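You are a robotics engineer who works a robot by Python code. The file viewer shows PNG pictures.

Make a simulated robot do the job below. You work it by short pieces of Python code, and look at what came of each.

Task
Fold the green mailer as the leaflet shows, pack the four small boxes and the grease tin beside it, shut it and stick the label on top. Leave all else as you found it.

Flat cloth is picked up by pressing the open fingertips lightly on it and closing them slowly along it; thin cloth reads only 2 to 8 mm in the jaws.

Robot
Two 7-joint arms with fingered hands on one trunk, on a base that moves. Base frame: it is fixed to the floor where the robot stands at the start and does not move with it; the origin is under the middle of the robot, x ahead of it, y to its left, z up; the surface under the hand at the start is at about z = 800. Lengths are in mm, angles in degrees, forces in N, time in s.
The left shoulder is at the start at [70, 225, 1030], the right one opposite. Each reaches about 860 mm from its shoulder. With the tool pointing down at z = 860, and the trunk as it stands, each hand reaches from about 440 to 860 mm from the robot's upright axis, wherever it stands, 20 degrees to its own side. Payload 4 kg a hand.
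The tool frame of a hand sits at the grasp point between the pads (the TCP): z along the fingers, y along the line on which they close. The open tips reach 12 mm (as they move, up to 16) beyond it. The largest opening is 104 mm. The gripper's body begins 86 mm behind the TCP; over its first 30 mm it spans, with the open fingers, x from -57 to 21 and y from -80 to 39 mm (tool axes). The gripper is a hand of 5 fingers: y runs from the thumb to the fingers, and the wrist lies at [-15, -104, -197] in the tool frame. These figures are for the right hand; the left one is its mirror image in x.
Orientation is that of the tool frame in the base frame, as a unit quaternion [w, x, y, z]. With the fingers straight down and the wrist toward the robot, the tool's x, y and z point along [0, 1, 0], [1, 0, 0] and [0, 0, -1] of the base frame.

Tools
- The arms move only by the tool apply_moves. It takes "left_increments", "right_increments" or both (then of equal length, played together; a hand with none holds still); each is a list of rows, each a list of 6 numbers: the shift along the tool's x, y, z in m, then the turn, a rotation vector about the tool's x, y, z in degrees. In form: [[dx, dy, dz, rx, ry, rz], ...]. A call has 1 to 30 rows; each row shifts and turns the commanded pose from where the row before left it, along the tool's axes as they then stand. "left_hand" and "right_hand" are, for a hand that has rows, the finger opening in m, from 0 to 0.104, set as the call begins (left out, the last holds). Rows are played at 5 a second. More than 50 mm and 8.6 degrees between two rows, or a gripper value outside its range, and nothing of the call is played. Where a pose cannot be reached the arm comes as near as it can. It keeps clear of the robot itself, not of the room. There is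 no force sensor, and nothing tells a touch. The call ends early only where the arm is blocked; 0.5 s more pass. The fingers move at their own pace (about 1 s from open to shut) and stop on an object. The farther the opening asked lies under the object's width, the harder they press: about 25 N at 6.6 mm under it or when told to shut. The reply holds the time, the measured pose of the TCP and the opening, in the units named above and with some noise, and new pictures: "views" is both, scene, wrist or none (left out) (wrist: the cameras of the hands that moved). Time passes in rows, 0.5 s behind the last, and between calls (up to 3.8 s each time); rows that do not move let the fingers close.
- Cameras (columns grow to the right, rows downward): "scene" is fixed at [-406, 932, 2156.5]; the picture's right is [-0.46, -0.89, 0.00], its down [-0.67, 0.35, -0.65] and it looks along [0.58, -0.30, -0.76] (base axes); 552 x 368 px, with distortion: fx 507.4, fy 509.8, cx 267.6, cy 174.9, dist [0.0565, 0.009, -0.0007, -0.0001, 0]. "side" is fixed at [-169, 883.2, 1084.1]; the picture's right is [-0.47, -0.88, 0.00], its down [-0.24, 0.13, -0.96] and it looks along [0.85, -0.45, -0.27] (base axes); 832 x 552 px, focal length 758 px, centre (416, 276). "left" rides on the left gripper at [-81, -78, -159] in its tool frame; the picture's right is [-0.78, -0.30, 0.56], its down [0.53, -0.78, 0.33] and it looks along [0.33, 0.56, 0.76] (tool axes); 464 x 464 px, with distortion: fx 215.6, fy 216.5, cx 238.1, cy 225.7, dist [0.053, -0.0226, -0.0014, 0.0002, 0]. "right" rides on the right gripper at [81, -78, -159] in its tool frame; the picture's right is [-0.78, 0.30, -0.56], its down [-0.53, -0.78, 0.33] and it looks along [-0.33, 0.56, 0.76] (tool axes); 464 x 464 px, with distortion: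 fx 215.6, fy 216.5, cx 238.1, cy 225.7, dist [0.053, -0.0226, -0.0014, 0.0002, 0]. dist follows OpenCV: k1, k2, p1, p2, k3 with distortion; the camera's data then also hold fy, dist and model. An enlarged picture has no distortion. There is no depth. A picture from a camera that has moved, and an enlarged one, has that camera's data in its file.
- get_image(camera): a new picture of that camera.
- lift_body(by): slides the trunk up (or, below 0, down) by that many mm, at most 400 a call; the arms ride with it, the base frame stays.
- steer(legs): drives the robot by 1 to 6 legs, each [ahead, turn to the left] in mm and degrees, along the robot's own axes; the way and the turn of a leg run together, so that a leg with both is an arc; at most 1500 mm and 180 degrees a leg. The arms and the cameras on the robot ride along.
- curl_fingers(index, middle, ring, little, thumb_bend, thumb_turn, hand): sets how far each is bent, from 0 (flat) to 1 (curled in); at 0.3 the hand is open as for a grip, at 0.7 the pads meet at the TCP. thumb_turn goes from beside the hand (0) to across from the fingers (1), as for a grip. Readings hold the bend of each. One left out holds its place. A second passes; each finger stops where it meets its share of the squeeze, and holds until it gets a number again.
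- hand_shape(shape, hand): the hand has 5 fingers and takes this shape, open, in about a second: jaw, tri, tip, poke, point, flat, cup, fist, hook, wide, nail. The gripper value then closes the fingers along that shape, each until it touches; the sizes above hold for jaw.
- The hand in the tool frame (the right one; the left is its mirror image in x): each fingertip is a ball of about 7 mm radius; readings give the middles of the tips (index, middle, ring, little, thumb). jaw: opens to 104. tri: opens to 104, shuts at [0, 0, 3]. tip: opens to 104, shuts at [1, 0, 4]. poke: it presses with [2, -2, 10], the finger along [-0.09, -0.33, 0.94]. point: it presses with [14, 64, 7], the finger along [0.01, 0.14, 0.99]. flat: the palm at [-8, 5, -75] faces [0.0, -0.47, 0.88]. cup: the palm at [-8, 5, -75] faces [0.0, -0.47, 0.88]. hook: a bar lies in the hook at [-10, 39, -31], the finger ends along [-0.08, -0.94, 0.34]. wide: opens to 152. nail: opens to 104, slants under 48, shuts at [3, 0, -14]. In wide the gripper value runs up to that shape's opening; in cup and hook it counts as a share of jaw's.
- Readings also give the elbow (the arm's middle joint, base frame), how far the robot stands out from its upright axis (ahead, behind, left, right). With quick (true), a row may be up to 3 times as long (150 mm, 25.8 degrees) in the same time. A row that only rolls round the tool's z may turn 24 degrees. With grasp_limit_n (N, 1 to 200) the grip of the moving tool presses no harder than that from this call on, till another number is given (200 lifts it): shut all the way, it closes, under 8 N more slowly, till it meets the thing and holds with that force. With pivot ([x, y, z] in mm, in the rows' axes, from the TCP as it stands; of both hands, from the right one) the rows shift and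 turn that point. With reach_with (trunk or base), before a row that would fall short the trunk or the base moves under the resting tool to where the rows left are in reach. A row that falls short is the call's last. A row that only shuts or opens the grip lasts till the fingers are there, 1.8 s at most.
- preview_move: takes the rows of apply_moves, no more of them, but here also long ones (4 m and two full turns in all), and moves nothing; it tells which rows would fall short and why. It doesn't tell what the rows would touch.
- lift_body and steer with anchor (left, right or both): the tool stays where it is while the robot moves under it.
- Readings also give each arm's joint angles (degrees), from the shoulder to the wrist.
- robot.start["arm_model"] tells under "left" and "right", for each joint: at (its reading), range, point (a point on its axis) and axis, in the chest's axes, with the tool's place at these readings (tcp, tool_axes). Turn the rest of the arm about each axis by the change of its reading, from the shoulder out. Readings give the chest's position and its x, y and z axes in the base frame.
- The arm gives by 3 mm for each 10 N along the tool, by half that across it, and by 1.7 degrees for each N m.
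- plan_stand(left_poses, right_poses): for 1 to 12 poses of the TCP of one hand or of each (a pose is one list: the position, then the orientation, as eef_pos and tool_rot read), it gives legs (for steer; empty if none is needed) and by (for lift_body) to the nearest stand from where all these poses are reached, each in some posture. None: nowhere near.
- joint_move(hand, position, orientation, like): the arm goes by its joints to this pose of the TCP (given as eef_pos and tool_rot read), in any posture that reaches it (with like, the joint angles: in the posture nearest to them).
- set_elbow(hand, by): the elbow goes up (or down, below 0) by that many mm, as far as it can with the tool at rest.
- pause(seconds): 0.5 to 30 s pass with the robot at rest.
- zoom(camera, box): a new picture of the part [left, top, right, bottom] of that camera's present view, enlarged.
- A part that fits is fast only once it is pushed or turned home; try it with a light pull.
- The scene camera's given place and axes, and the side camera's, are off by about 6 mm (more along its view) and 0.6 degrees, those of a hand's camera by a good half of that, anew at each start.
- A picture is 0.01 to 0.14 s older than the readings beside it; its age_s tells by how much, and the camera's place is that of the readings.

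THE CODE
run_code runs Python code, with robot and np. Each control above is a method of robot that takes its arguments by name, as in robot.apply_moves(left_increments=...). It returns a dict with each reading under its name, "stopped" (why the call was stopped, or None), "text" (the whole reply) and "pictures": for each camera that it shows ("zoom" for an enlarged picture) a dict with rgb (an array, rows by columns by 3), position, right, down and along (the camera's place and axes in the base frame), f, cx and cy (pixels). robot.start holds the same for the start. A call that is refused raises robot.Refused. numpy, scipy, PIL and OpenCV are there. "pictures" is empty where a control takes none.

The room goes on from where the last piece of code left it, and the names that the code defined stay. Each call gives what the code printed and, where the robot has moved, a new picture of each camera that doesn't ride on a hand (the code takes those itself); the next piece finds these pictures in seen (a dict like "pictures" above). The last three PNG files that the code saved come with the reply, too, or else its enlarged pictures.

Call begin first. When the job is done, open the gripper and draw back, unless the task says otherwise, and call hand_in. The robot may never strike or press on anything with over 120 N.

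Request:
begin()

```text
The code runs in /workdir/runs/start0.
time_s: 0.0
left_eef_pos: [327.9, 479.7, 960.5]
left_tool_rot: [0.001, 0.707, 0.707, 0.0]
left_finger_gap: 103.7
left_shape: jaw
left_bend: [0.3, 0.3, 0.3, 0.3, 0.3, 0.97]
left_fingertips: [[-5.9, 58.0, 3.4], [11.2, 59.6, 3.7], [27.5, 59.7, -0.1], [43.4, 56.9, -18.8], [0.0, -59.1, 2.0]]
left_joint angles: [-10.9, 63.6, 64.2, 124.4, 82.4, -110.3, 10.8]
left_elbow: [55.7, 528.6, 904.0]
right_eef_pos: [576.1, 81.4, 1022.4]
right_tool_rot: [0.001, 0.707, 0.708, 0.0]
right_finger_gap: 103.6
right_shape: jaw
right_bend: [0.3, 0.3, 0.3, 0.3, 0.3, 0.97]
right_fingertips: [[5.9, 58.1, 3.2], [-10.9, 59.5, 4.3], [-28.7, 59.0, 0.1], [-43.9, 57.2, -18.7], [-0.8, -59.6, 2.0]]
right_joint angles: [93.1, -3.4, -57.8, 75.1, 46.1, -108.2, 61.1]
right_elbow: [394.3, -188.2, 1058.1]
trunk travel left (down, up): [-525.0, 415.0]
robot x, y, heading: [-1.2, 3.6, -0.1]
stands out: [653.0, 270.0, 594.0, 308.0]
chest position: [-0.8, 1.0, 1030.1]
chest axes: [[1.0, 0.0, -0.0001], [0.0, 1.0, -0.0002], [0.0001, 0.0002, 1.0]]
at 0 s; pictures: scene, side
```

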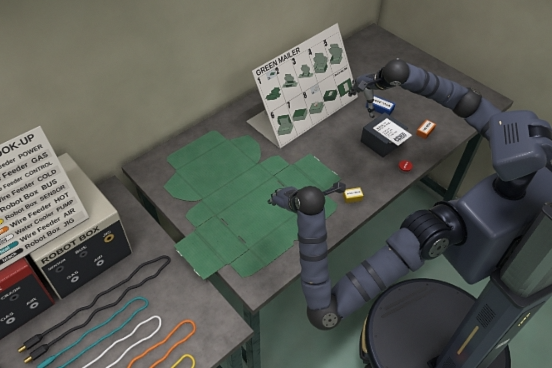

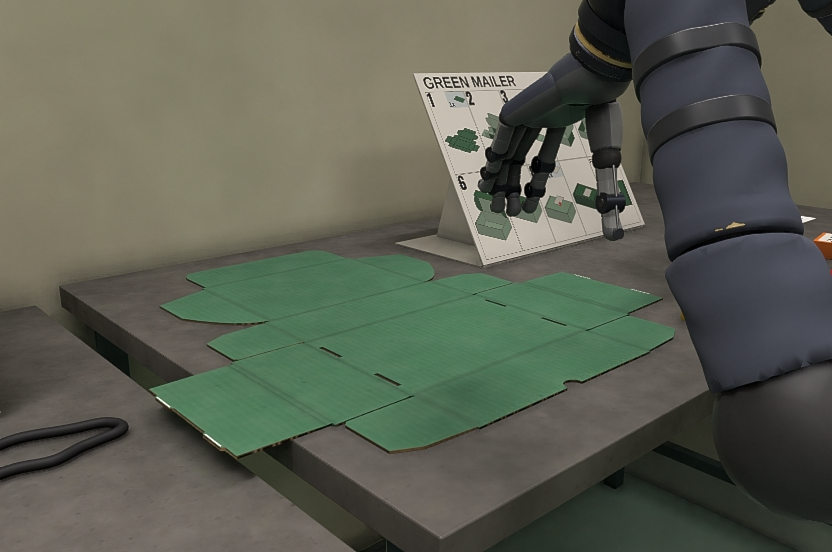

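```python
from PIL import Image
import json
def save(p,name):
    Image.fromarray(np.asarray(p['rgb']).astype(np.uint8)).save(name)
print(robot.start.keys())
print(robot.start['arm_model'])
r=robot.zoom(camera='scene',box=[245,15,375,155]); save(r['pictures']['zoom'],'a.png')
r=robot.get_image(camera='right'); save(r['pictures']['right'],'b.png')
r=robot.get_image(camera='left'); save(r['pictures']['left'],'c.png')
print({k:v for k,v in r['pictures']['left'].items() if k!='rgb'})
```

```text
dict_keys(['stopped', 'text', 'time_s', 'left_eef_pos', 'left_tool_rot', 'left_finger_gap', 'left_shape', 'left_bend', 'left_fingertips', 'left_joint angles', 'left_elbow', 'right_eef_pos', 'right_tool_rot', 'right_finger_gap', 'right_shape', 'right_bend', 'right_fingertips', 'right_joint angles', 'right_elbow', 'trunk travel left (down, up)', 'robot x, y, heading', 'stands out', 'chest position', 'chest axes', 'pictures', 'arm_model'])
{'left': {'at': [-10.9, 63.55, 64.16, 124.39, 82.42, -110.34, 10.76], 'range': [[-66.0, 170.0], [-23.0, 147.0], [-147.0, 147.0], [2.0, 144.0], [-164.0, 164.0], [-115.0, 115.0], [-172.0, 172.0]], 'point': [[69.9, 154.7, 0.1], [69.9, 224.7, 0.1], [61.5, 313.4, -43.1], [53.7, 528.3, -129.9], [111.1, 530.2, -46.6], [222.0, 493.3, 128.8], [255.1, 493.3, 84.9]], 'axis': [[0.0, -1.0, -0.0002], [0.982, 0.0, -0.1889], [0.0841, -0.8955, 0.4371], [0.8101, -0.194, -0.5533], [-0.5263, 0.1752, -0.8321], [-0.1491, -0.9824, -0.1125], [-0.6019, -0.0001, 0.7985]], 'slides': [False, False, False, False, False, False, False], 'tcp': [326.5, 478.3, -68.4], 'tool_axes': [[0.0001, 1.0, 0.0001], [1.0, -0.0001, 0.0001], [0.0001, 0.0001, -1.0]]}, 'right': {'at': [93.14, -3.41, -57.83, 75.1, 46.14, -108.16, 61.11], 'range': [[-66.0, 170.0], [-23.0, 147.0], [-147.0, 147.0], [2.0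, 144.0], [-164.0, 164.0], [-115.0, 115.0], [-172.0, 172.0]], 'point': [[69.9, -155.3, 0.0], [69.9, -225.3, 0.0], [168.5, -219.4, 5.4], [397.2, -188.7, 28.7], [434.7, -109.4, 79.1], [472.5, 65.9, 189.9], [505.6, 65.9, 145.9]], 'axis': [[0.0, -1.0, -0.0002], [0.0548, 0.0002, -0.9985], [0.9967, 0.0595, 0.0547], [-0.0148, -0.5317, 0.8468], [0.1795, 0.8317, 0.5254], [0.6991, -0.4836, 0.5267], [0.6017, -0.0001, -0.7987]], 'slides': [False, False, False, False, False, False, False], 'tcp': [576.9, 80.9, -7.4], 'tool_axes': [[0.0005, 1.0, 0.0002], [1.0, -0.0005, -0.0001], [-0.0001, 0.0002, -1.0]]}}
{'position': array([ 249.2,  396.2, 1120.4]), 'right': array([-0.2955, -0.7761, -0.5572]), 'down': array([-0.7776,  0.5342, -0.3316]), 'along': array([ 0.5549,  0.3353, -0.7613]), 'f': 215.6, 'cx': 238.1, 'cy': 225.7, 'fy': 216.5, 'dist': array([ 0.053 , -0.0226, -0.0014,  0.0002,  0.    ]), 'model': 'radial', 'age_s': 0.114}
at 0 s; pictures: a.png, b.png, c.png
```

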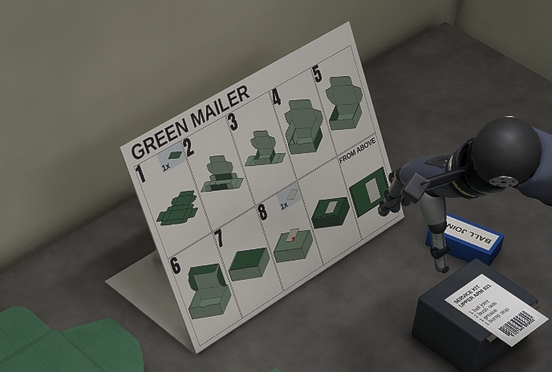

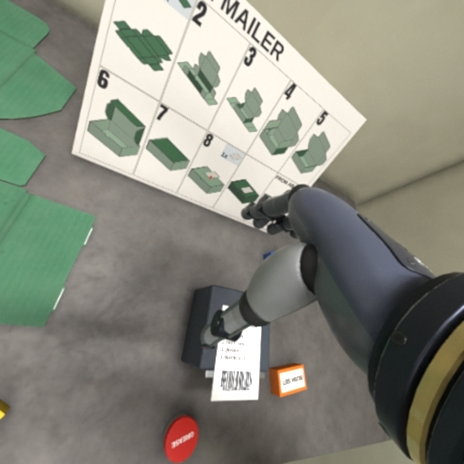

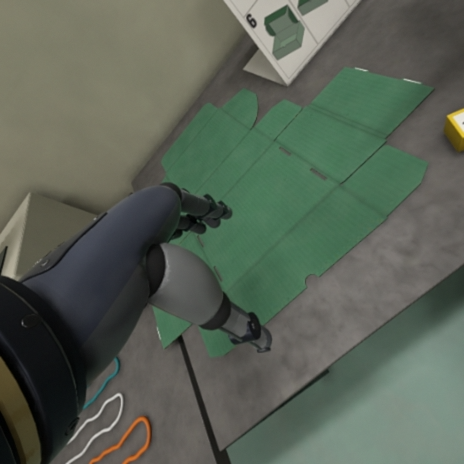

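```python
r=robot.zoom(camera='right',box=[95,0,235,140]); save(r['pictures']['zoom'],'a.png')
r=robot.zoom(camera='right',box=[210,60,350,200]); save(r['pictures']['zoom'],'b.png')
r=robot.zoom(camera='right',box=[70,70,210,210]); save(r['pictures']['zoom'],'c.png')
print({k:v for k,v in r['pictures']['zoom'].items() if k!='rgb'}, r['pictures']['zoom']['rgb'].shape)
```

```text
{'position': array([ 500.5,  162.8, 1180.8]), 'right': array([ 0.2943, -0.7767,  0.557 ]), 'down': array([-0.7783, -0.533 , -0.3319]), 'along': array([ 0.5546, -0.3358, -0.7613]), 'f': 731.0, 'cx': 557.0, 'cy': 514.2, 'age_s': 0.118} (464, 464, 3)
at 0 s; pictures: a.png, b.png, c.png
```

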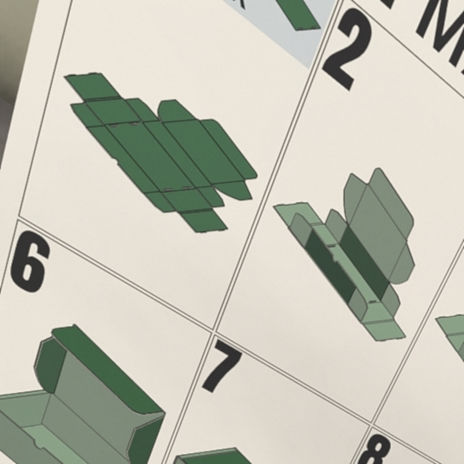

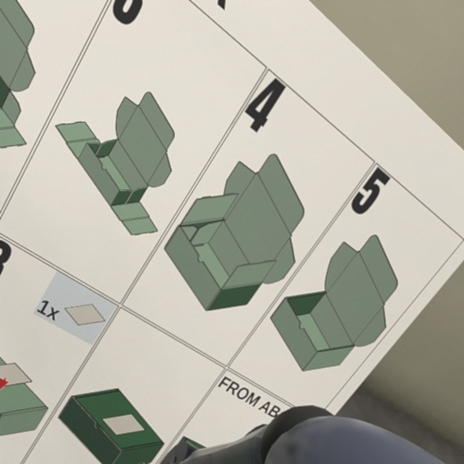

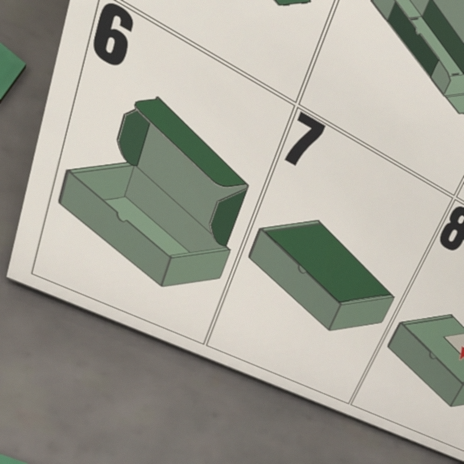

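```python
import cv2
from scipy.spatial.transform import Rotation as Rot, Slerp
np.set_printoptions(precision=1,suppress=True,linewidth=160)
def proj(p,X):
    X=np.asarray(X,float); d=X-np.asarray(p['position'])
    x=d@np.asarray(p['right']); y=d@np.asarray(p['down']); z=d@np.asarray(p['along'])
    z=np.where(z<1,1e-3,z)
    a=x/z;b=y/z
    if p.get('dist') is not None:
        k1,k2,p1,p2,k3=p['dist']; r2=a*a+b*b; bad=r2>3.0
        s=1+k1*r2+k2*r2**2+k3*r2**3
        a2=a*s+2*p1*a*b+p2*(r2+2*a*a); b2=b*s+p1*(r2+2*b*b)+2*p2*a*b
        a=np.where(bad,99,a2);b=np.where(bad,99,b2)
    return np.stack([p['cx']+p['f']*a,p['cy']+p.get('fy',p['f'])*b],-1)
def ray(p,uv):
    a=(uv[0]-p['cx'])/p['f']; b=(uv[1]-p['cy'])/p.get('fy',p['f'])
    if p.get('dist') is not None:
        k1,k2,p1,p2,k3=p['dist']; a0,b0=a,b
        for i in range(30):
            r2=a*a+b*b; s=1+k1*r2+k2*r2**2+k3*r2**3
            a,b=(a0-(2*p1*a*b+p2*(r2+2*a*a)))/s,(b0-(p1*(r2+2*b*b)+2*p2*a*b))/s
    d=a*np.asarray(p['right'])+b*np.asarray(p['down'])+np.asarray(p['along'])
    return np.asarray(p['position'],float),d/np.linalg.norm(d)
def hit(p,uv,z=800):
    o,d=ray(p,uv); return o+d*(z-o[2])/d[2]
def tri(*obs):
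    A=np.zeros((3,3));b=np.zeros(3);rs=[]
    for p,uv in obs:
        o,d=ray(p,uv);M=np.eye(3)-np.outer(d,d);A+=M;b+=M@o;rs.append((o,M))
    X=np.linalg.solve(A,b); return X,[round(float(np.linalg.norm(M@(X-o))),1) for o,M in rs]
def ortho(p,x0,x1,y0,y1,z=803,s=1.2,grid=50):
    # picture up = +x, picture left = +y
    H=int((x1-x0)*s);W=int((y1-y0)*s)
    xs=x1-(np.arange(H))/s; ys=y1-(np.arange(W))/s
    X,Y=np.meshgrid(xs,ys,indexing='ij')
    uv=proj(p,np.stack([X,Y,np.full_like(X,z)],-1)).astype(np.float32)
    im=cv2.remap(np.asarray(p['rgb']).astype(np.uint8),uv[...,0],uv[...,1],cv2.INTER_CUBIC)
    if grid:
        ov=im.copy()
        for x in range(int(np.ceil(x0/grid))*grid,int(x1)+1,grid):
            v=int(round((x1-x)*s)); cv2.line(ov,(0,v),(W,v),(255,255,0),1)
        for y in range(int(np.ceil(y0/grid))*grid,int(y1)+1,grid):
            u=int(round((y1-y)*s)); cv2.line(ov,(u,0),(u,H),(255,255,0),1)
        im=cv2.addWeighted(ov,0.25,im,0.75,0)
        for x in range(int(np.ceil(x0/grid))*grid,int(x1)+1,grid):
            cv2.putText(im,str(x),(2,int((x1-x)*s)-2),0,0.38,(255,255,0),1)
        for y in range(int(np.ceil(y0/grid))*grid,int(y1)+1,grid):
            cv2.putText(im,str(y),(int((y1-y)*s)+2,11),0,0.38,(255,255,0),1)
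    return im
def sv(im,name): Image.fromarray(im).save(name)
def pic(c): return robot.get_image(camera=c)['pictures'][c]
P0={c:pic(c) for c in ['scene','side','left','right']}
sv(ortho(P0['scene'],250,1050,-450,900,s=0.9),'a.png')
sv(ortho(P0['side'],300,1000,100,900,s=1.2),'b.png')
sv(ortho(P0['left'],300,1000,100,900,s=1.2),'c.png')
```

```text
at 0 s; pictures: a.png, b.png, c.png
```

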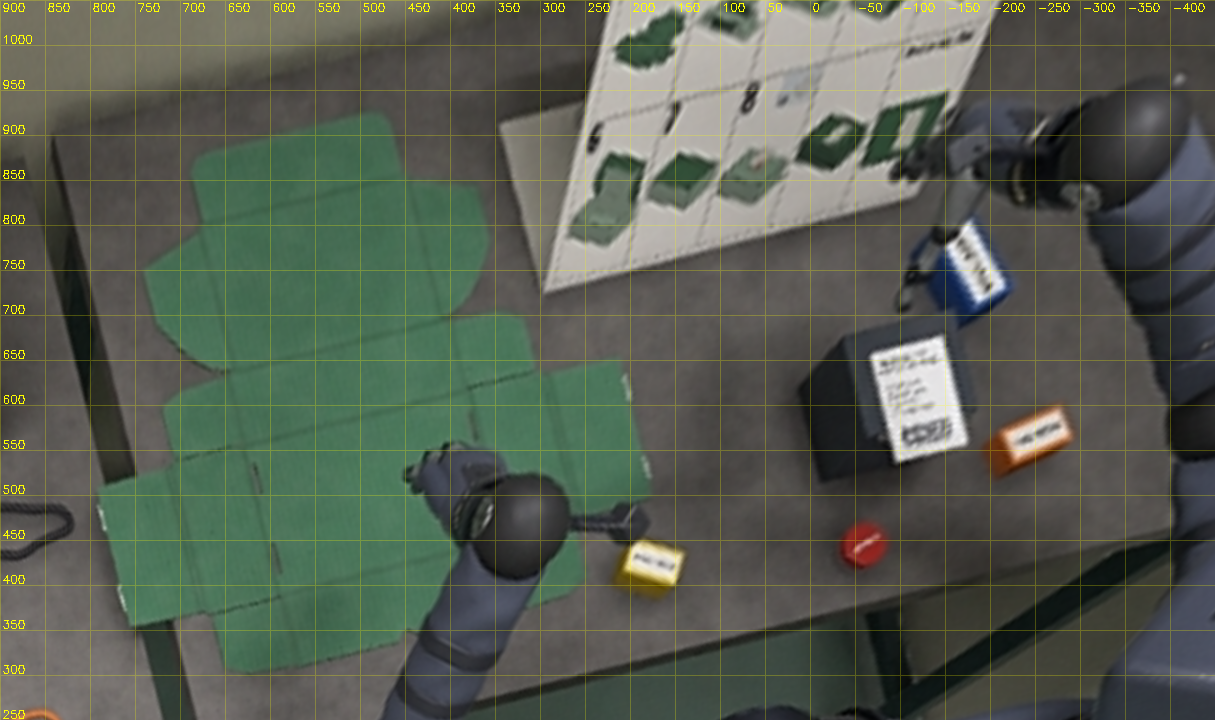

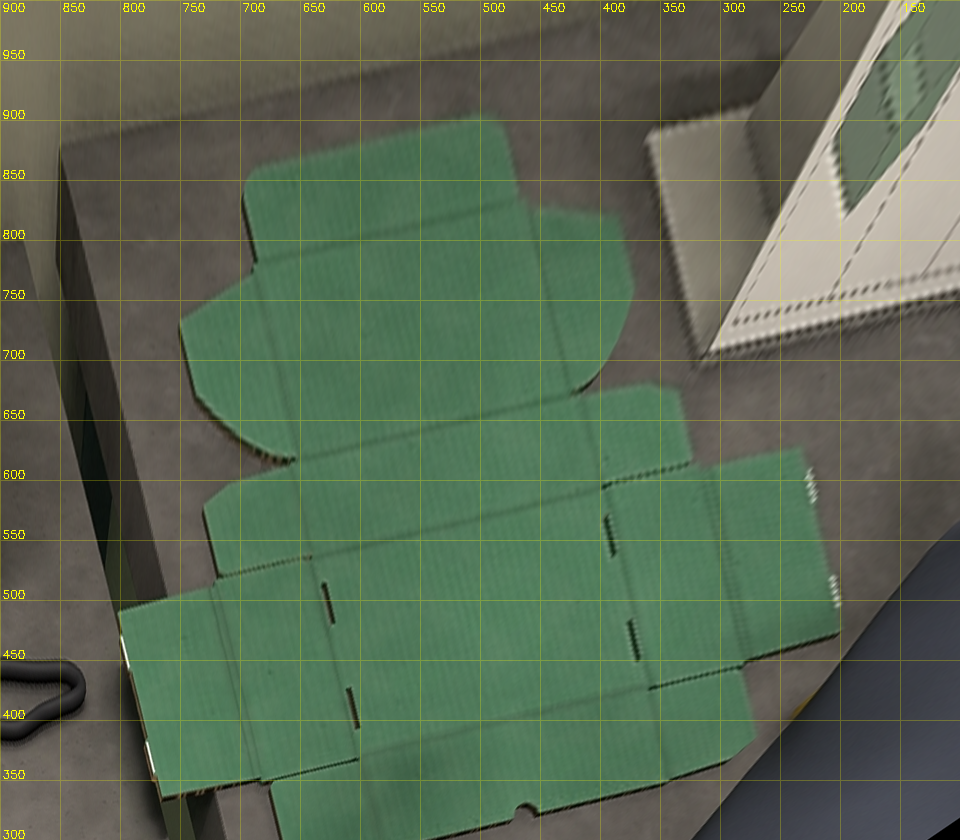

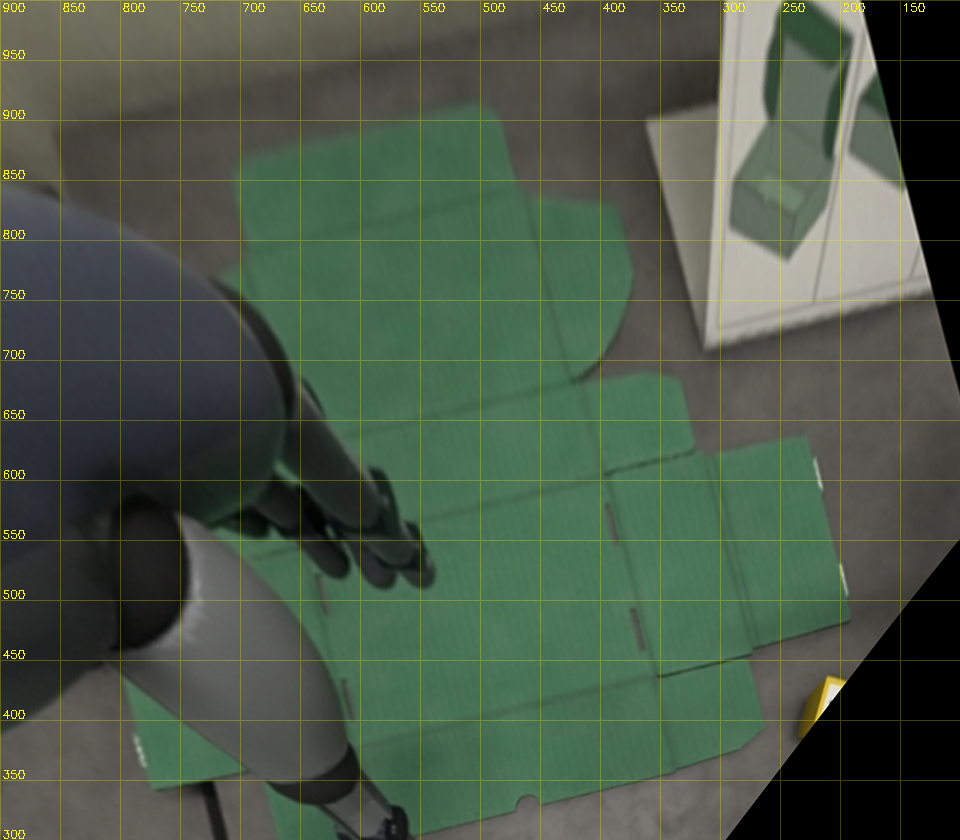

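```python
ST={'r':robot.start}
def q2R(q): return Rot.from_quat([q[1],q[2],q[3],q[0]]).as_matrix()
def R2q(R):
    q=Rot.from_matrix(R).as_quat(); return [float(q[3]),float(q[0]),float(q[1]),float(q[2])]
def meas(h,r=None):
    r=r or ST['r']; return np.array(r[h+'_eef_pos'],float),q2R(r[h+'_tool_rot'])
CMD={h:meas(h) for h in ['left','right']}
def upd(r):
    ST['r']=r
    if r.get('stopped'): print('STOPPED:',r['stopped'])
    return r
def sync(*hs):
    for h in (hs or ['left','right']): CMD[h]=meas(h)
def Rx(a): return Rot.from_euler('x',a,degrees=True).as_matrix()
def Ry(a): return Rot.from_euler('y',a,degrees=True).as_matrix()
def Rz(a): return Rot.from_euler('z',a,degrees=True).as_matrix()
RD=np.array([[0,1,0],[1,0,0],[0,0,-1.]]).T
def interp(a,b,n):
    rv=Rot.from_matrix(a[1].T@b[1]).as_rotvec()
    return [(a[0]+(b[0]-a[0])*t,a[1]@Rot.from_rotvec(rv*t).as_matrix()) for t in np.arange(1,n+1)/n]
def nsteps(a,b,step,rstep):
    ang=np.degrees(Rot.from_matrix(a[1].T@b[1]).magnitude())
    return max(1,int(np.ceil(np.linalg.norm(b[0]-a[0])/step-1e-6)),int(np.ceil(ang/rstep-1e-6)))
def torows(a,poses):
    rows=[]
    for b in poses:
        d=a[1].T@(b[0]-a[0])/1000; rv=np.degrees(Rot.from_matrix(a[1].T@b[1]).as_rotvec())
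        rows.append([float(v) for v in list(d)+list(rv)]); a=b
    return rows
def err(h):
    p,R=meas(h); return p-CMD[h][0],np.degrees(Rot.from_matrix(R@CMD[h][1].T).as_rotvec())
def rep():
    r=ST['r']
    for h in ['left','right']:
        e=err(h); print(h,'pos',np.array(r[h+'_eef_pos']),'err',e[0],'rot',e[1],'gap',r[h+'_finger_gap'],'elb',r[h+'_elbow'],'q',r[h+'_joint angles'])
def go(L=None,R=None,step=35,rstep=7,lh=None,rh=None,quiet=False,**kw):
    # L,R: a pose (p,Rm) or list of poses (waypoints; equal length if both)
    W={}
    for h,v in (('left',L),('right',R)):
        if v is not None:
            v=[v] if isinstance(v,tuple) else list(v)
            W[h]=[(np.array(p,float),np.array(Rm,float)) for p,Rm in v]
    n=max(len(v) for v in W.values())
    for h in W: W[h]+= [W[h][-1]]*(n-len(W[h]))
    cur={h:CMD[h] for h in W}; P={h:[] for h in W}
    for i in range(n):
        k=max(nsteps(cur[h],W[h][i],step,rstep) for h in W)
        for h in W: P[h]+=interp(cur[h],W[h][i],k); cur[h]=W[h][i]
    N=len(next(iter(P.values())))
    for i in range(0,N,30):
        a=dict(kw)
        for h in W: a[h+'_increments']=torows(CMD[h],P[h][i:i+30])
        if lh is not None and i==0: a['left_hand']=lh/1000
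        if rh is not None and i==0: a['right_hand']=rh/1000
        r=upd(robot.apply_moves(**a))
        for h in W: CMD[h]=P[h][i:i+30][-1]
        if r.get('stopped') or 'short' in r['text']:
            print(r['text'][:700]); rep(); sync(*W.keys()); return False
    if not quiet: rep()
    return True
go(R=([480,-60,1080],RD))
print(ST['r']['text'])
p=pic('right'); save(p,'a.png'); P1=p
```

```text
left pos [327.6 479.6 960.7] err [-0.3 -0.1  0.2] rot [0. 0. 0.] gap 103.7 elb [55.7, 528.6, 904.0] q [-10.9, 63.5, 64.2, 124.4, 82.4, -110.3, 10.7]
right pos [ 477.4  -58.2 1080.9] err [-2.6  1.8  0.9] rot [-0.  -0.2  0.1] gap 103.8 elb [334.3, -365.7, 1172.2] q [117.5, 28.1, -75.6, 105.4, 84.4, -101.6, 75.7]
time_s: 1.7
left_eef_pos: [327.6, 479.6, 960.7]
left_tool_rot: [0.001, 0.707, 0.707, 0.0]
left_finger_gap: 103.7
left_shape: jaw
left_bend: [0.3, 0.3, 0.3, 0.3, 0.3, 0.97]
left_fingertips: [[-5.9, 58.0, 3.4], [11.2, 59.6, 3.7], [27.5, 59.7, -0.1], [43.4, 56.9, -18.8], [0.0, -59.1, 2.0]]
left_joint angles: [-10.9, 63.5, 64.2, 124.4, 82.4, -110.3, 10.7]
left_elbow: [55.7, 528.6, 904.0]
right_eef_pos: [477.4, -58.2, 1080.9]
right_tool_rot: [0.001, 0.707, 0.708, 0.001]
right_finger_gap: 103.8
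right_shape: jaw
right_bend: [0.3, 0.3, 0.3, 0.3, 0.3, 0.97]
right_fingertips: [[5.9, 58.1, 3.2], [-10.9, 59.5, 4.3], [-28.7, 59.0, 0.1], [-43.9, 57.2, -18.7], [-0.8, -59.6, 2.0]]
right_joint angles: [117.5, 28.1, -75.6, 105.4, 84.4, -101.6, 75.7]
right_elbow: [334.3, -365.7, 1172.2]
right joints allow a turn about the tool's z of: [110.0, -150.0]
trunk travel left (down, up): [-525.0, 415.0]
robot x, y, heading: [-1.2, 3.6, -0.1]
stands out: [554.0, 270.0, 593.0, 431.0]
chest position: [-0.9, 0.8, 1030.1]
chest axes: [[1.0, 0.0, 0.0], [0.0, 1.0, -0.0001], [0.0, 0.0001, 1.0]]
at 2 s; pictures: scene, side, a.png
```

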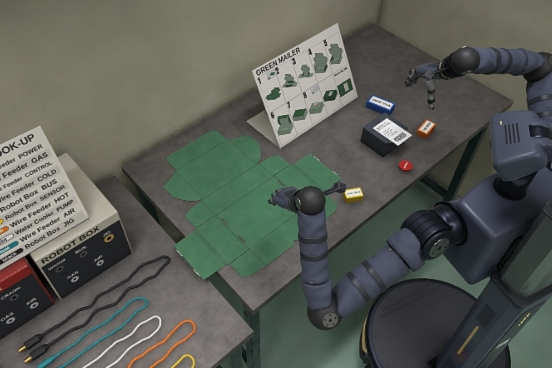

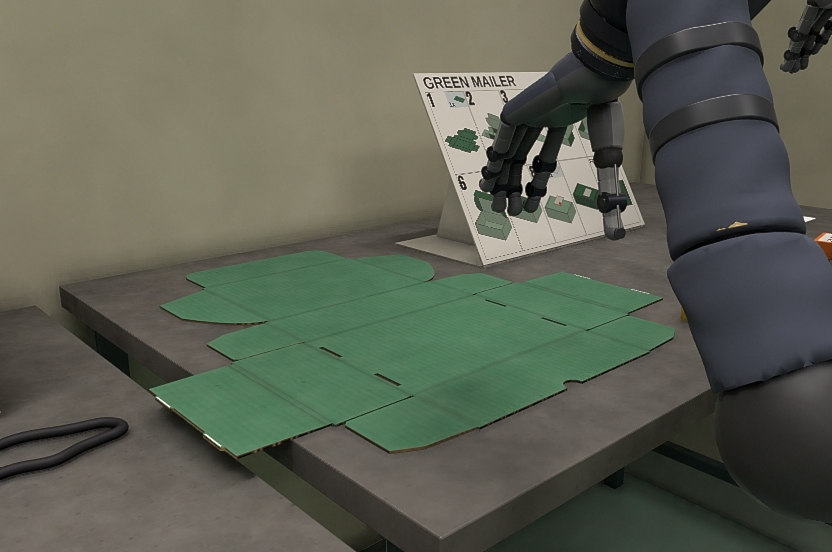

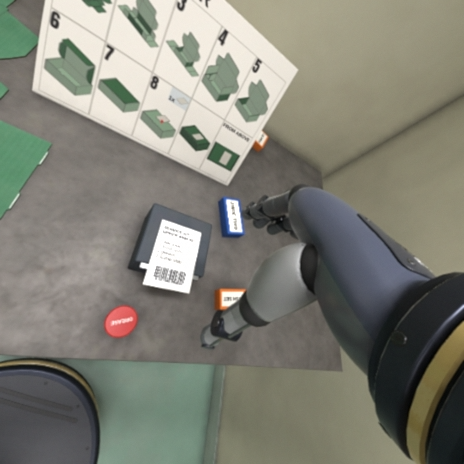

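```python
def zm(c,box,name=None):
    p=robot.zoom(camera=c,box=box)['pictures']['zoom']
    if name: save(p,name)
    return p
Z1=zm('right',[130,75,280,200],'a.png')
Z2=zm('right',[100,185,270,355],'b.png')
Z3=zm('scene',[340,75,460,185],'c.png')
print(hit(P1,(260,141),820),hit(P1,(232,216),830),hit(P1,(121,321),820),hit(P1,(228,185),800),hit(P1,(33,91),800))
print(hit(P1,(341,370),800),hit(P1,(322,173),800))
```

```text
[1046.4 -127.1  820. ] [ 713.1 -132.4  830. ] [421.6 -30.1 820. ] [817.4 -97.4 800. ] [707.8 310.7 800. ]
[ 513.8 -615.5  800. ] [1206.7 -452.8  800. ]
at 2 s; pictures: a.png, b.png, c.png
```

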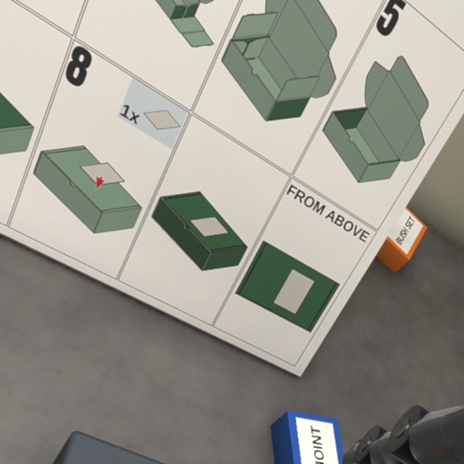

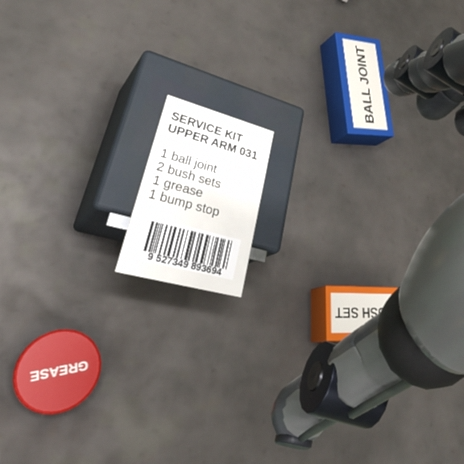

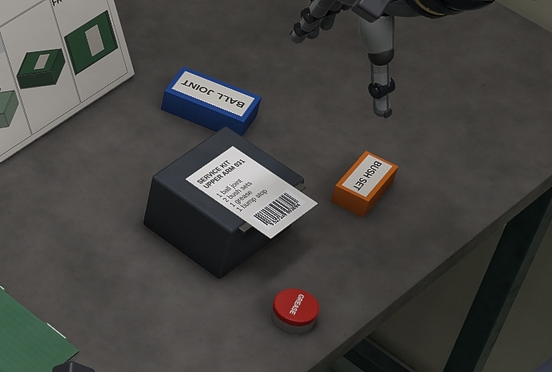

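```python
a=zm('side',[140,340,420,480],'a.png')
b=zm('side',[400,300,700,470],'b.png')
c=zm('side',[140,230,450,380],'c.png')
S=P0['scene']
for uv in [(252,311),(122,168),(380,27),(513,104),(252,335),(113,178),(215,367)]: print(uv,hit(S,uv,800))
D=P0['side']
for uv in [(443,540),(60,286),(700,385),(35,306)]: print(uv,hit(D,uv,800))
```

```text
(252, 311) [198.1 670.  800. ]
(122, 168) [897.9 840.4 800. ]
(380, 27) [1195.  -484.1  800. ]
(513, 104) [ 513.7 -632.3  800. ]
(252, 335) [134.9 701.  800. ]
(113, 178) [867.  881.7 800. ]
(215, 367) [102.3 826.  800. ]
(443, 540) [179.9 679.3 800. ]
(60, 286) [885.8 849.2 800. ]
(700, 385) [270.9 358.  800. ]
(35, 306) [808.4 881.6 800. ]
at 2 s; pictures: a.png, b.png, c.png
```

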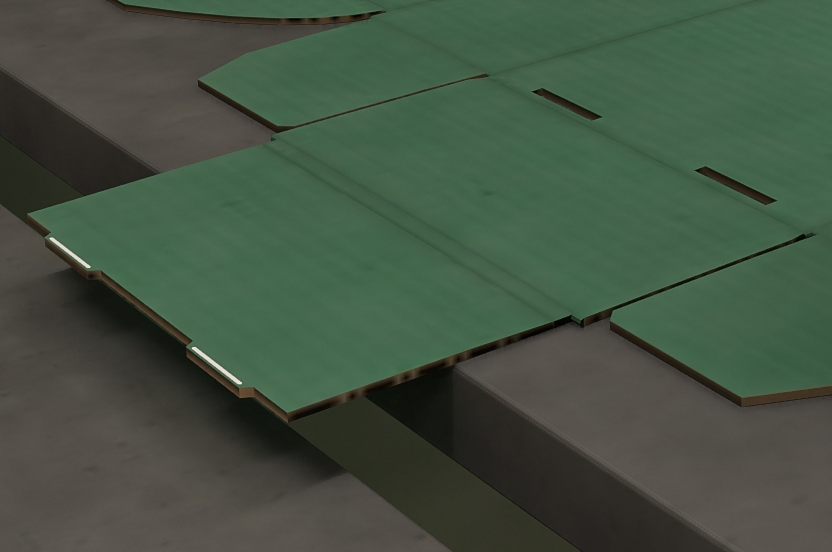

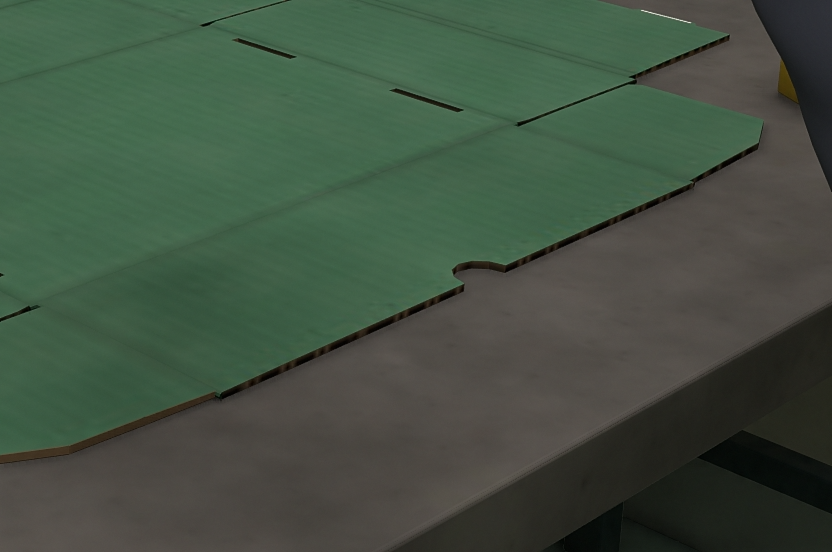

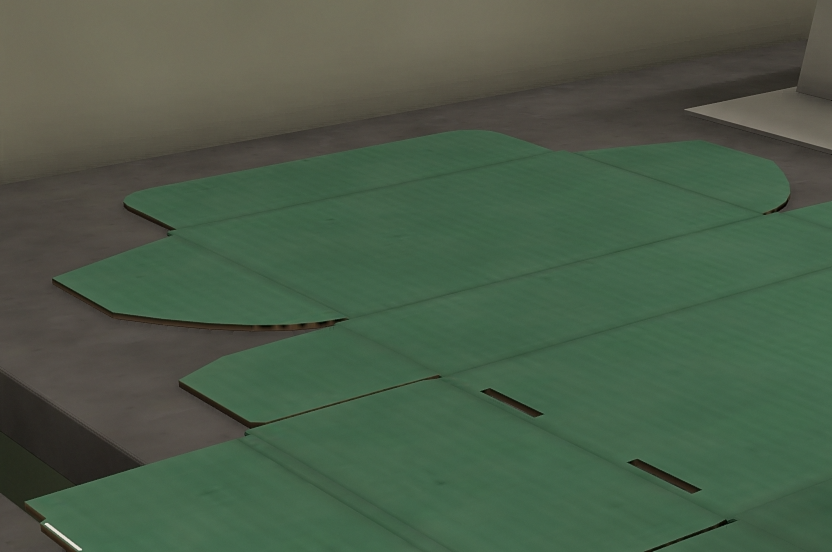

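```python
go(L=([420,260,1080],RD),R=([420,-230,1080],RD))
r=upd(robot.steer(legs=[[0,103.7],[365,0],[0,-90]])); sync(); print(r['robot x, y, heading'],r['chest position']); rep()
```

```text
left pos [ 419.3  258.1 1079.2] err [-0.7 -1.9 -0.8] rot [-0.1 -0.1  0. ] gap 103.7 elb [126.7, 508.0, 1190.4] q [-16.4, 118.4, 56.1, 120.8, 103.9, -81.0, 53.1]
right pos [ 419.9 -229.  1079.5] err [-0.1  1.  -0.5] rot [-0.1 -0.1  0.1] gap 103.8 elb [233.8, -501.5, 1118.3] q [116.8, 59.5, -68.2, 121.5, 92.4, -103.8, 61.4]
[-92.9, 356.9, 13.4] [-92.3, 354.6, 1029.4]
left pos [ 256.9  703.3 1079. ] err [0. 0. 0.] rot [0. 0. 0.] gap 103.7 elb [-84.0, 881.8, 1191.2] q [-16.3, 118.4, 56.0, 120.8, 103.9, -81.0, 53.1]
right pos [ 368.5  228.4 1078.7] err [0. 0. 0.] rot [0. 0. 0.] gap 103.8 elb [249.0, -76.5, 1119.0] q [116.7, 59.5, -68.0, 121.4, 92.4, -103.8, 61.3]
at 15 s; pictures: scene, side
```

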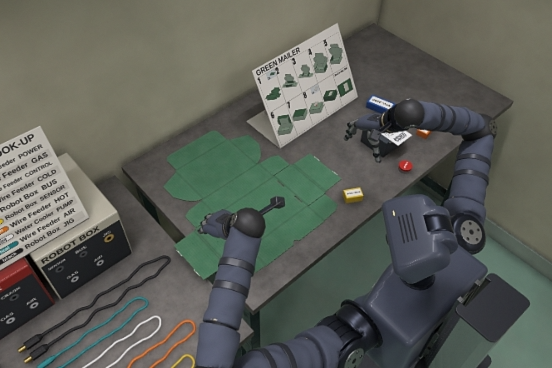

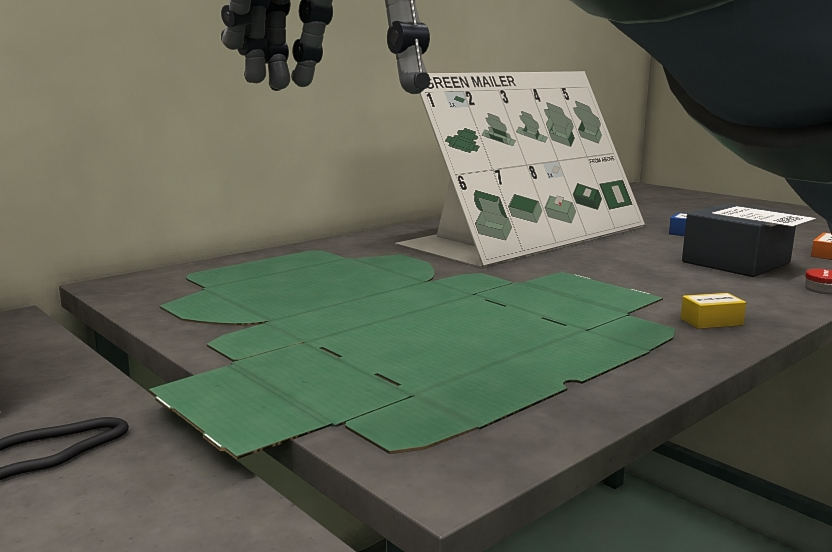

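```python
a=zm('side',[470,85,610,165],'a.png')
b=zm('side',[460,160,640,250],'b.png')
P2={c:pic(c) for c in ['left','right']}
sv(np.hstack([P2['left']['rgb'],P2['right']['rgb']]).astype(np.uint8),'c.png')
```

```text
at 15 s; pictures: a.png, b.png, c.png
```

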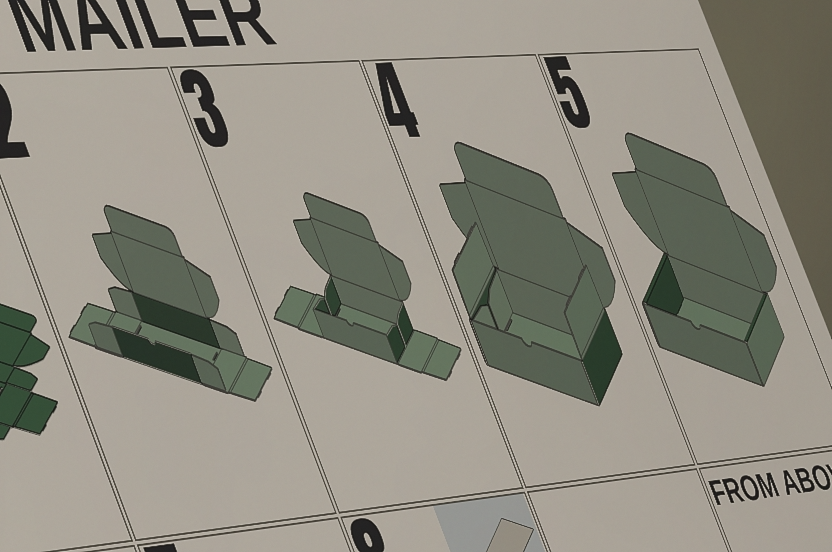

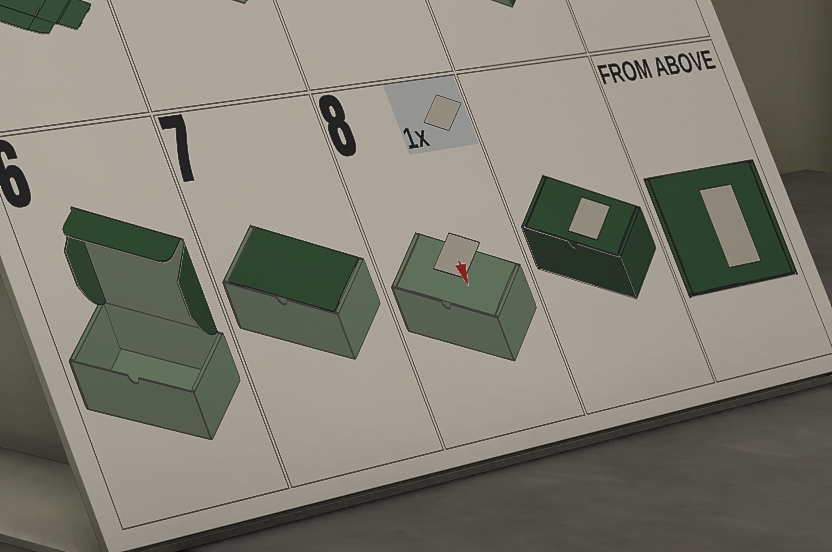

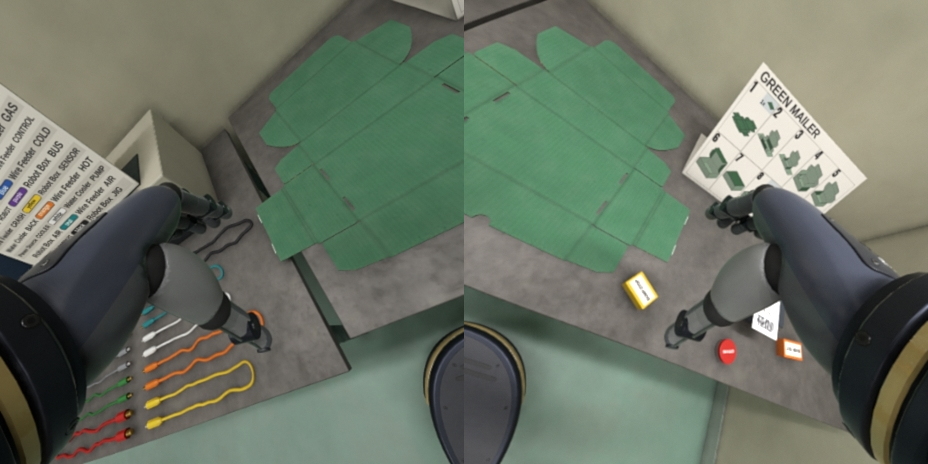

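```python
go(L=([250,800,1150],Rz(13.7)@RD),R=([420,560,960],Rz(62)@RD))
ims=[];HS={}
for sh in ['jaw','flat','point','poke','hook','nail','cup','fist','wide']:
    r=upd(robot.hand_shape(shape=sh,hand='right'))
    print(sh,r['right_bend'],r['right_fingertips'],r['right_finger_gap'])
    p=zm('side',[290,-0,590,290]); HS[sh]=(p,r)
    im=cv2.resize(np.asarray(p['rgb']).astype(np.uint8),None,fx=0.75,fy=0.75,interpolation=cv2.INTER_AREA); cv2.putText(im,sh,(5,20),0,0.7,(255,255,0),2); ims.append(im)
sv(np.vstack([np.hstack(ims[i:i+3]) for i in (0,3,6)]),'a.png')
```

```text
left pos [ 249.   800.8 1150. ] err [-1.   0.8  0. ] rot [ 0.1 -0.1  0.3] gap 103.7 elb [-101.1, 884.0, 1178.0] q [-12.3, 115.4, 55.0, 101.6, 106.3, -89.6, 32.1]
right pos [420.8 558.8 960.5] err [ 0.8 -1.2  0.5] rot [ 0.2 -0.2  0.3] gap 103.8 elb [353.1, 159.6, 1073.4] q [97.1, 15.2, -76.7, 88.3, 80.5, -71.6, 26.4]
jaw [0.3, 0.3, 0.3, 0.3, 0.3, 0.97] [[5.9, 58.1, 3.2], [-10.9, 59.5, 4.3], [-28.7, 59.0, 0.1], [-43.9, 57.2, -18.7], [-0.8, -59.6, 2.0]] 103.8
flat [0.03, 0.04, 0.05, 0.08, 0.34, 0.2] [[10.9, 91.6, -19.1], [-9.3, 101.0, -13.9], [-32.2, 91.7, -16.8], [-52.5, 70.0, -28.7], [46.6, 52.0, -45.5]] 0.2
point [0.24, 0.98, 0.96, 0.95, 0.97, 0.58] [[15.0, 67.6, -2.2], [-9.8, -6.3, -55.0], [-25.7, -10.2, -57.7], [-38.1, -10.0, -59.5], [19.3, 33.0, -27.4]] 0.2
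poke [0.69, 0.91, 0.93, 0.92, 1.0, 0.92] [[2.0, 3.4, 3.7], [-9.1, -2.9, -45.2], [-24.8, -7.0, -51.2], [-38.0, -7.8, -55.6], [12.0, 0.4, -37.8]] 0.2
hook [0.55, 0.48, 0.57, 0.6, 0.76, 0.15] [[7.4, 35.8, -14.7], [-9.6, 40.9, -8.8], [-27.7, 32.5, -15.4], [-48.1, 26.9, -26.7], [48.2, 50.7, -41.8]] 40.2
nail [0.32, 0.9, 0.93, 0.94, 0.32, 0.95] [[-0.2, 57.2, 2.8], [-9.0, -1.0, -42.7], [-24.0, -6.0, -52.3], [-36.7, -6.3, -59.3], [3.9, -55.1, 2.7]] 95.5
cup [0.0, 0.0, 0.02, 0.1, 0.72, 0.34] [[18.2, 96.1, -24.5], [-10.0, 106.2, -19.0], [-37.2, 96.7, -21.3], [-62.0, 68.7, -30.3], [54.3, 38.7, -32.2]] 47.9
fist [0.97, 0.98, 0.97, 0.95, 0.88, 0.65] [[5.3, -6.2, -54.0], [-8.8, -8.4, -55.4], [-25.5, -9.9, -57.9], [-37.4, -9.9, -60.0], [21.8, 21.2, -20.1]] 0.2
wide [0.19, 0.18, 0.21, 0.15, 0.0, 0.81] [[6.0, 77.5, -10.1], [-10.7, 79.9, -10.4], [-28.6, 72.9, -10.5], [-46.6, 68.2, -27.5], [4.0, -78.7, -9.9]] 127.2
at 29 s; pictures: scene, side, a.png
```

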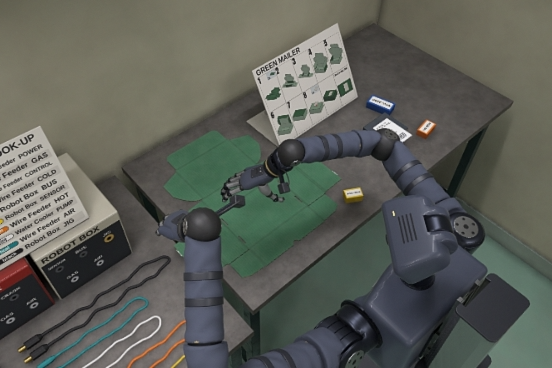

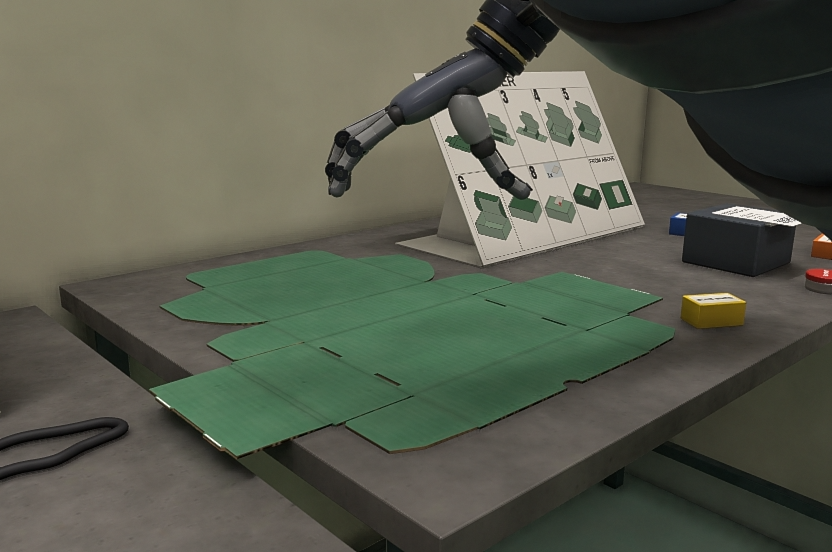

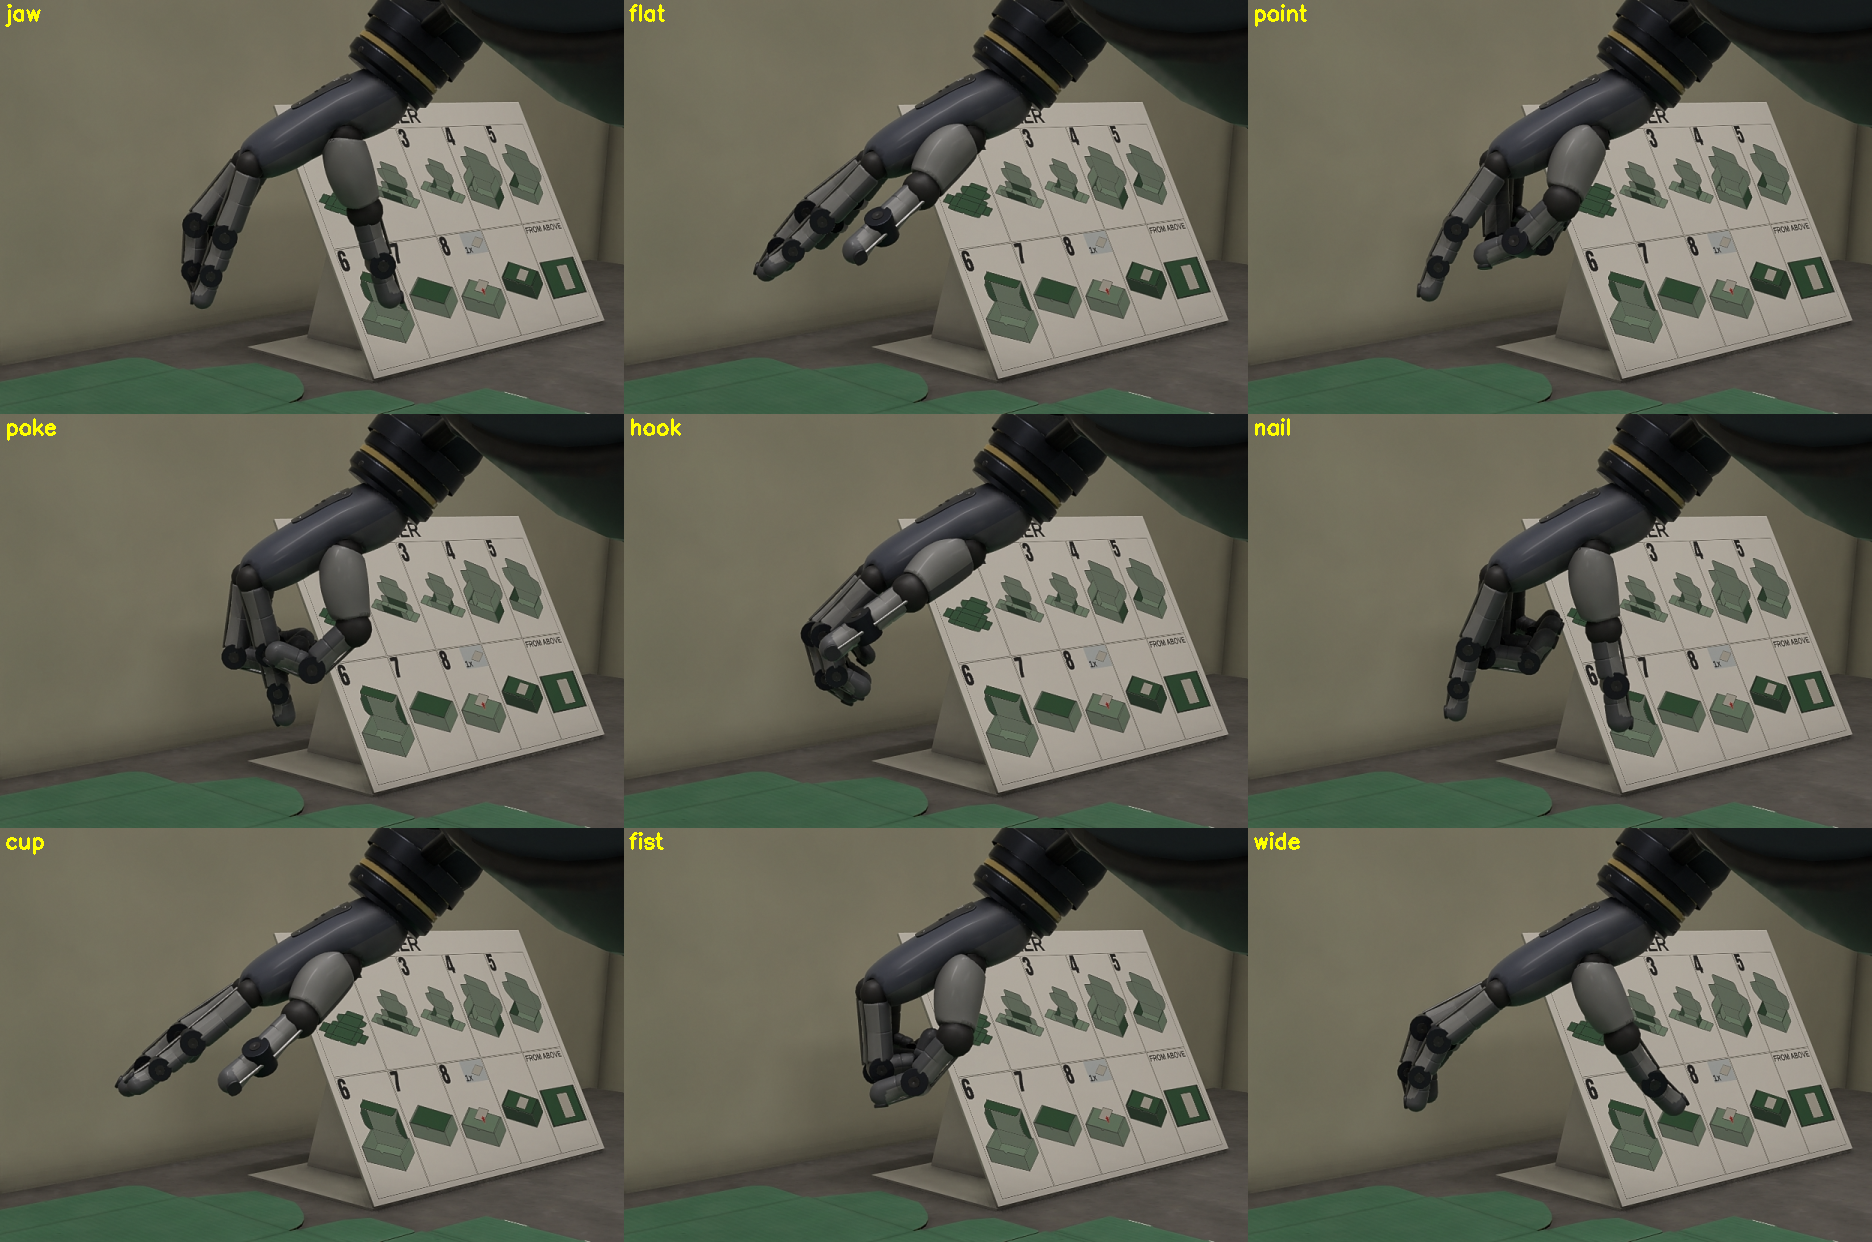

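```python
def grip(h,mm,n=5,**kw):
    return upd(robot.apply_moves(**{h+'_increments':[[0]*6]*n,h+'_hand':mm/1000},**kw))
def shape(h,s): return upd(robot.hand_shape(shape=s,hand=h))
def tips(h,r=None):
    r=r or ST['r']; p,R=meas(h,r); return p+np.array(r[h+'_fingertips'])@R.T
def mark(p,pts,col=(255,0,0),im=None,rad=2):
    im=np.ascontiguousarray(np.asarray(p['rgb']).astype(np.uint8)).copy() if im is None else im
    for uv in proj(p,np.array(pts,float).reshape(-1,3)):
        if np.all(np.abs(uv)<5000): cv2.circle(im,(int(round(uv[0])),int(round(uv[1]))),rad,col,-1)
    return im
shape('right','nail'); ims=[];NS={}
for g in [60,48,40,30,15,0]:
    r=grip('right',g); print(g,r['right_bend'],r['right_fingertips'],r['right_finger_gap'])
    p=zm('side',[350,110,520,223]); NS[g]=(p,r)
    im=mark(p,tips('right')[[0,4]]); im=mark(p,[meas('right')[0]],(0,255,255),im)
    im=cv2.resize(im,None,fx=0.75,fy=0.75,interpolation=cv2.INTER_AREA); cv2.putText(im,str(g),(5,20),0,0.7,(255,255,0),2); ims.append(im)
sv(np.vstack([np.hstack(ims[i:i+3]) for i in (0,3)]),'a.png')
```

```text
60 [0.51, 0.93, 0.95, 0.96, 0.38, 1.0] [[-0.4, 36.4, -5.3], [-9.5, -3.1, -47.3], [-25.2, -7.0, -55.1], [-36.2, -8.2, -62.1], [0.0, -38.2, -5.8]] 59.9
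48 [0.59, 0.93, 0.95, 0.96, 0.38, 1.0] [[1.1, 30.6, -13.9], [-9.5, -3.1, -47.3], [-25.2, -7.0, -55.1], [-36.2, -8.2, -62.1], [0.5, -32.2, -13.5]] 48.1
40 [0.65, 0.93, 0.95, 0.96, 0.43, 1.0] [[1.1, 27.4, -14.8], [-9.5, -3.1, -47.3], [-25.2, -7.0, -55.1], [-37.7, -8.9, -60.3], [0.9, -27.6, -15.0]] 40.6
30 [0.7, 0.93, 0.95, 0.96, 0.5, 1.0] [[2.5, 22.2, -13.2], [-9.5, -3.1, -47.3], [-25.2, -7.0, -55.1], [-36.3, -7.8, -61.9], [2.4, -23.1, -14.9]] 29.5
15 [0.73, 0.93, 0.95, 0.96, 0.5, 1.0] [[2.1, 15.2, -12.8], [-9.5, -3.1, -47.3], [-25.2, -7.0, -55.1], [-37.0, -8.5, -62.3], [2.8, -15.2, -14.8]] 14.8
0 [0.77, 0.99, 1.0, 1.0, 0.51, 1.0] [[4.0, 3.3, -13.4], [-8.1, -4.4, -56.1], [-25.0, -7.1, -63.0], [-35.9, -7.1, -68.5], [1.9, -6.9, -15.6]] 0.0
at 40 s; pictures: scene, side, a.png
```

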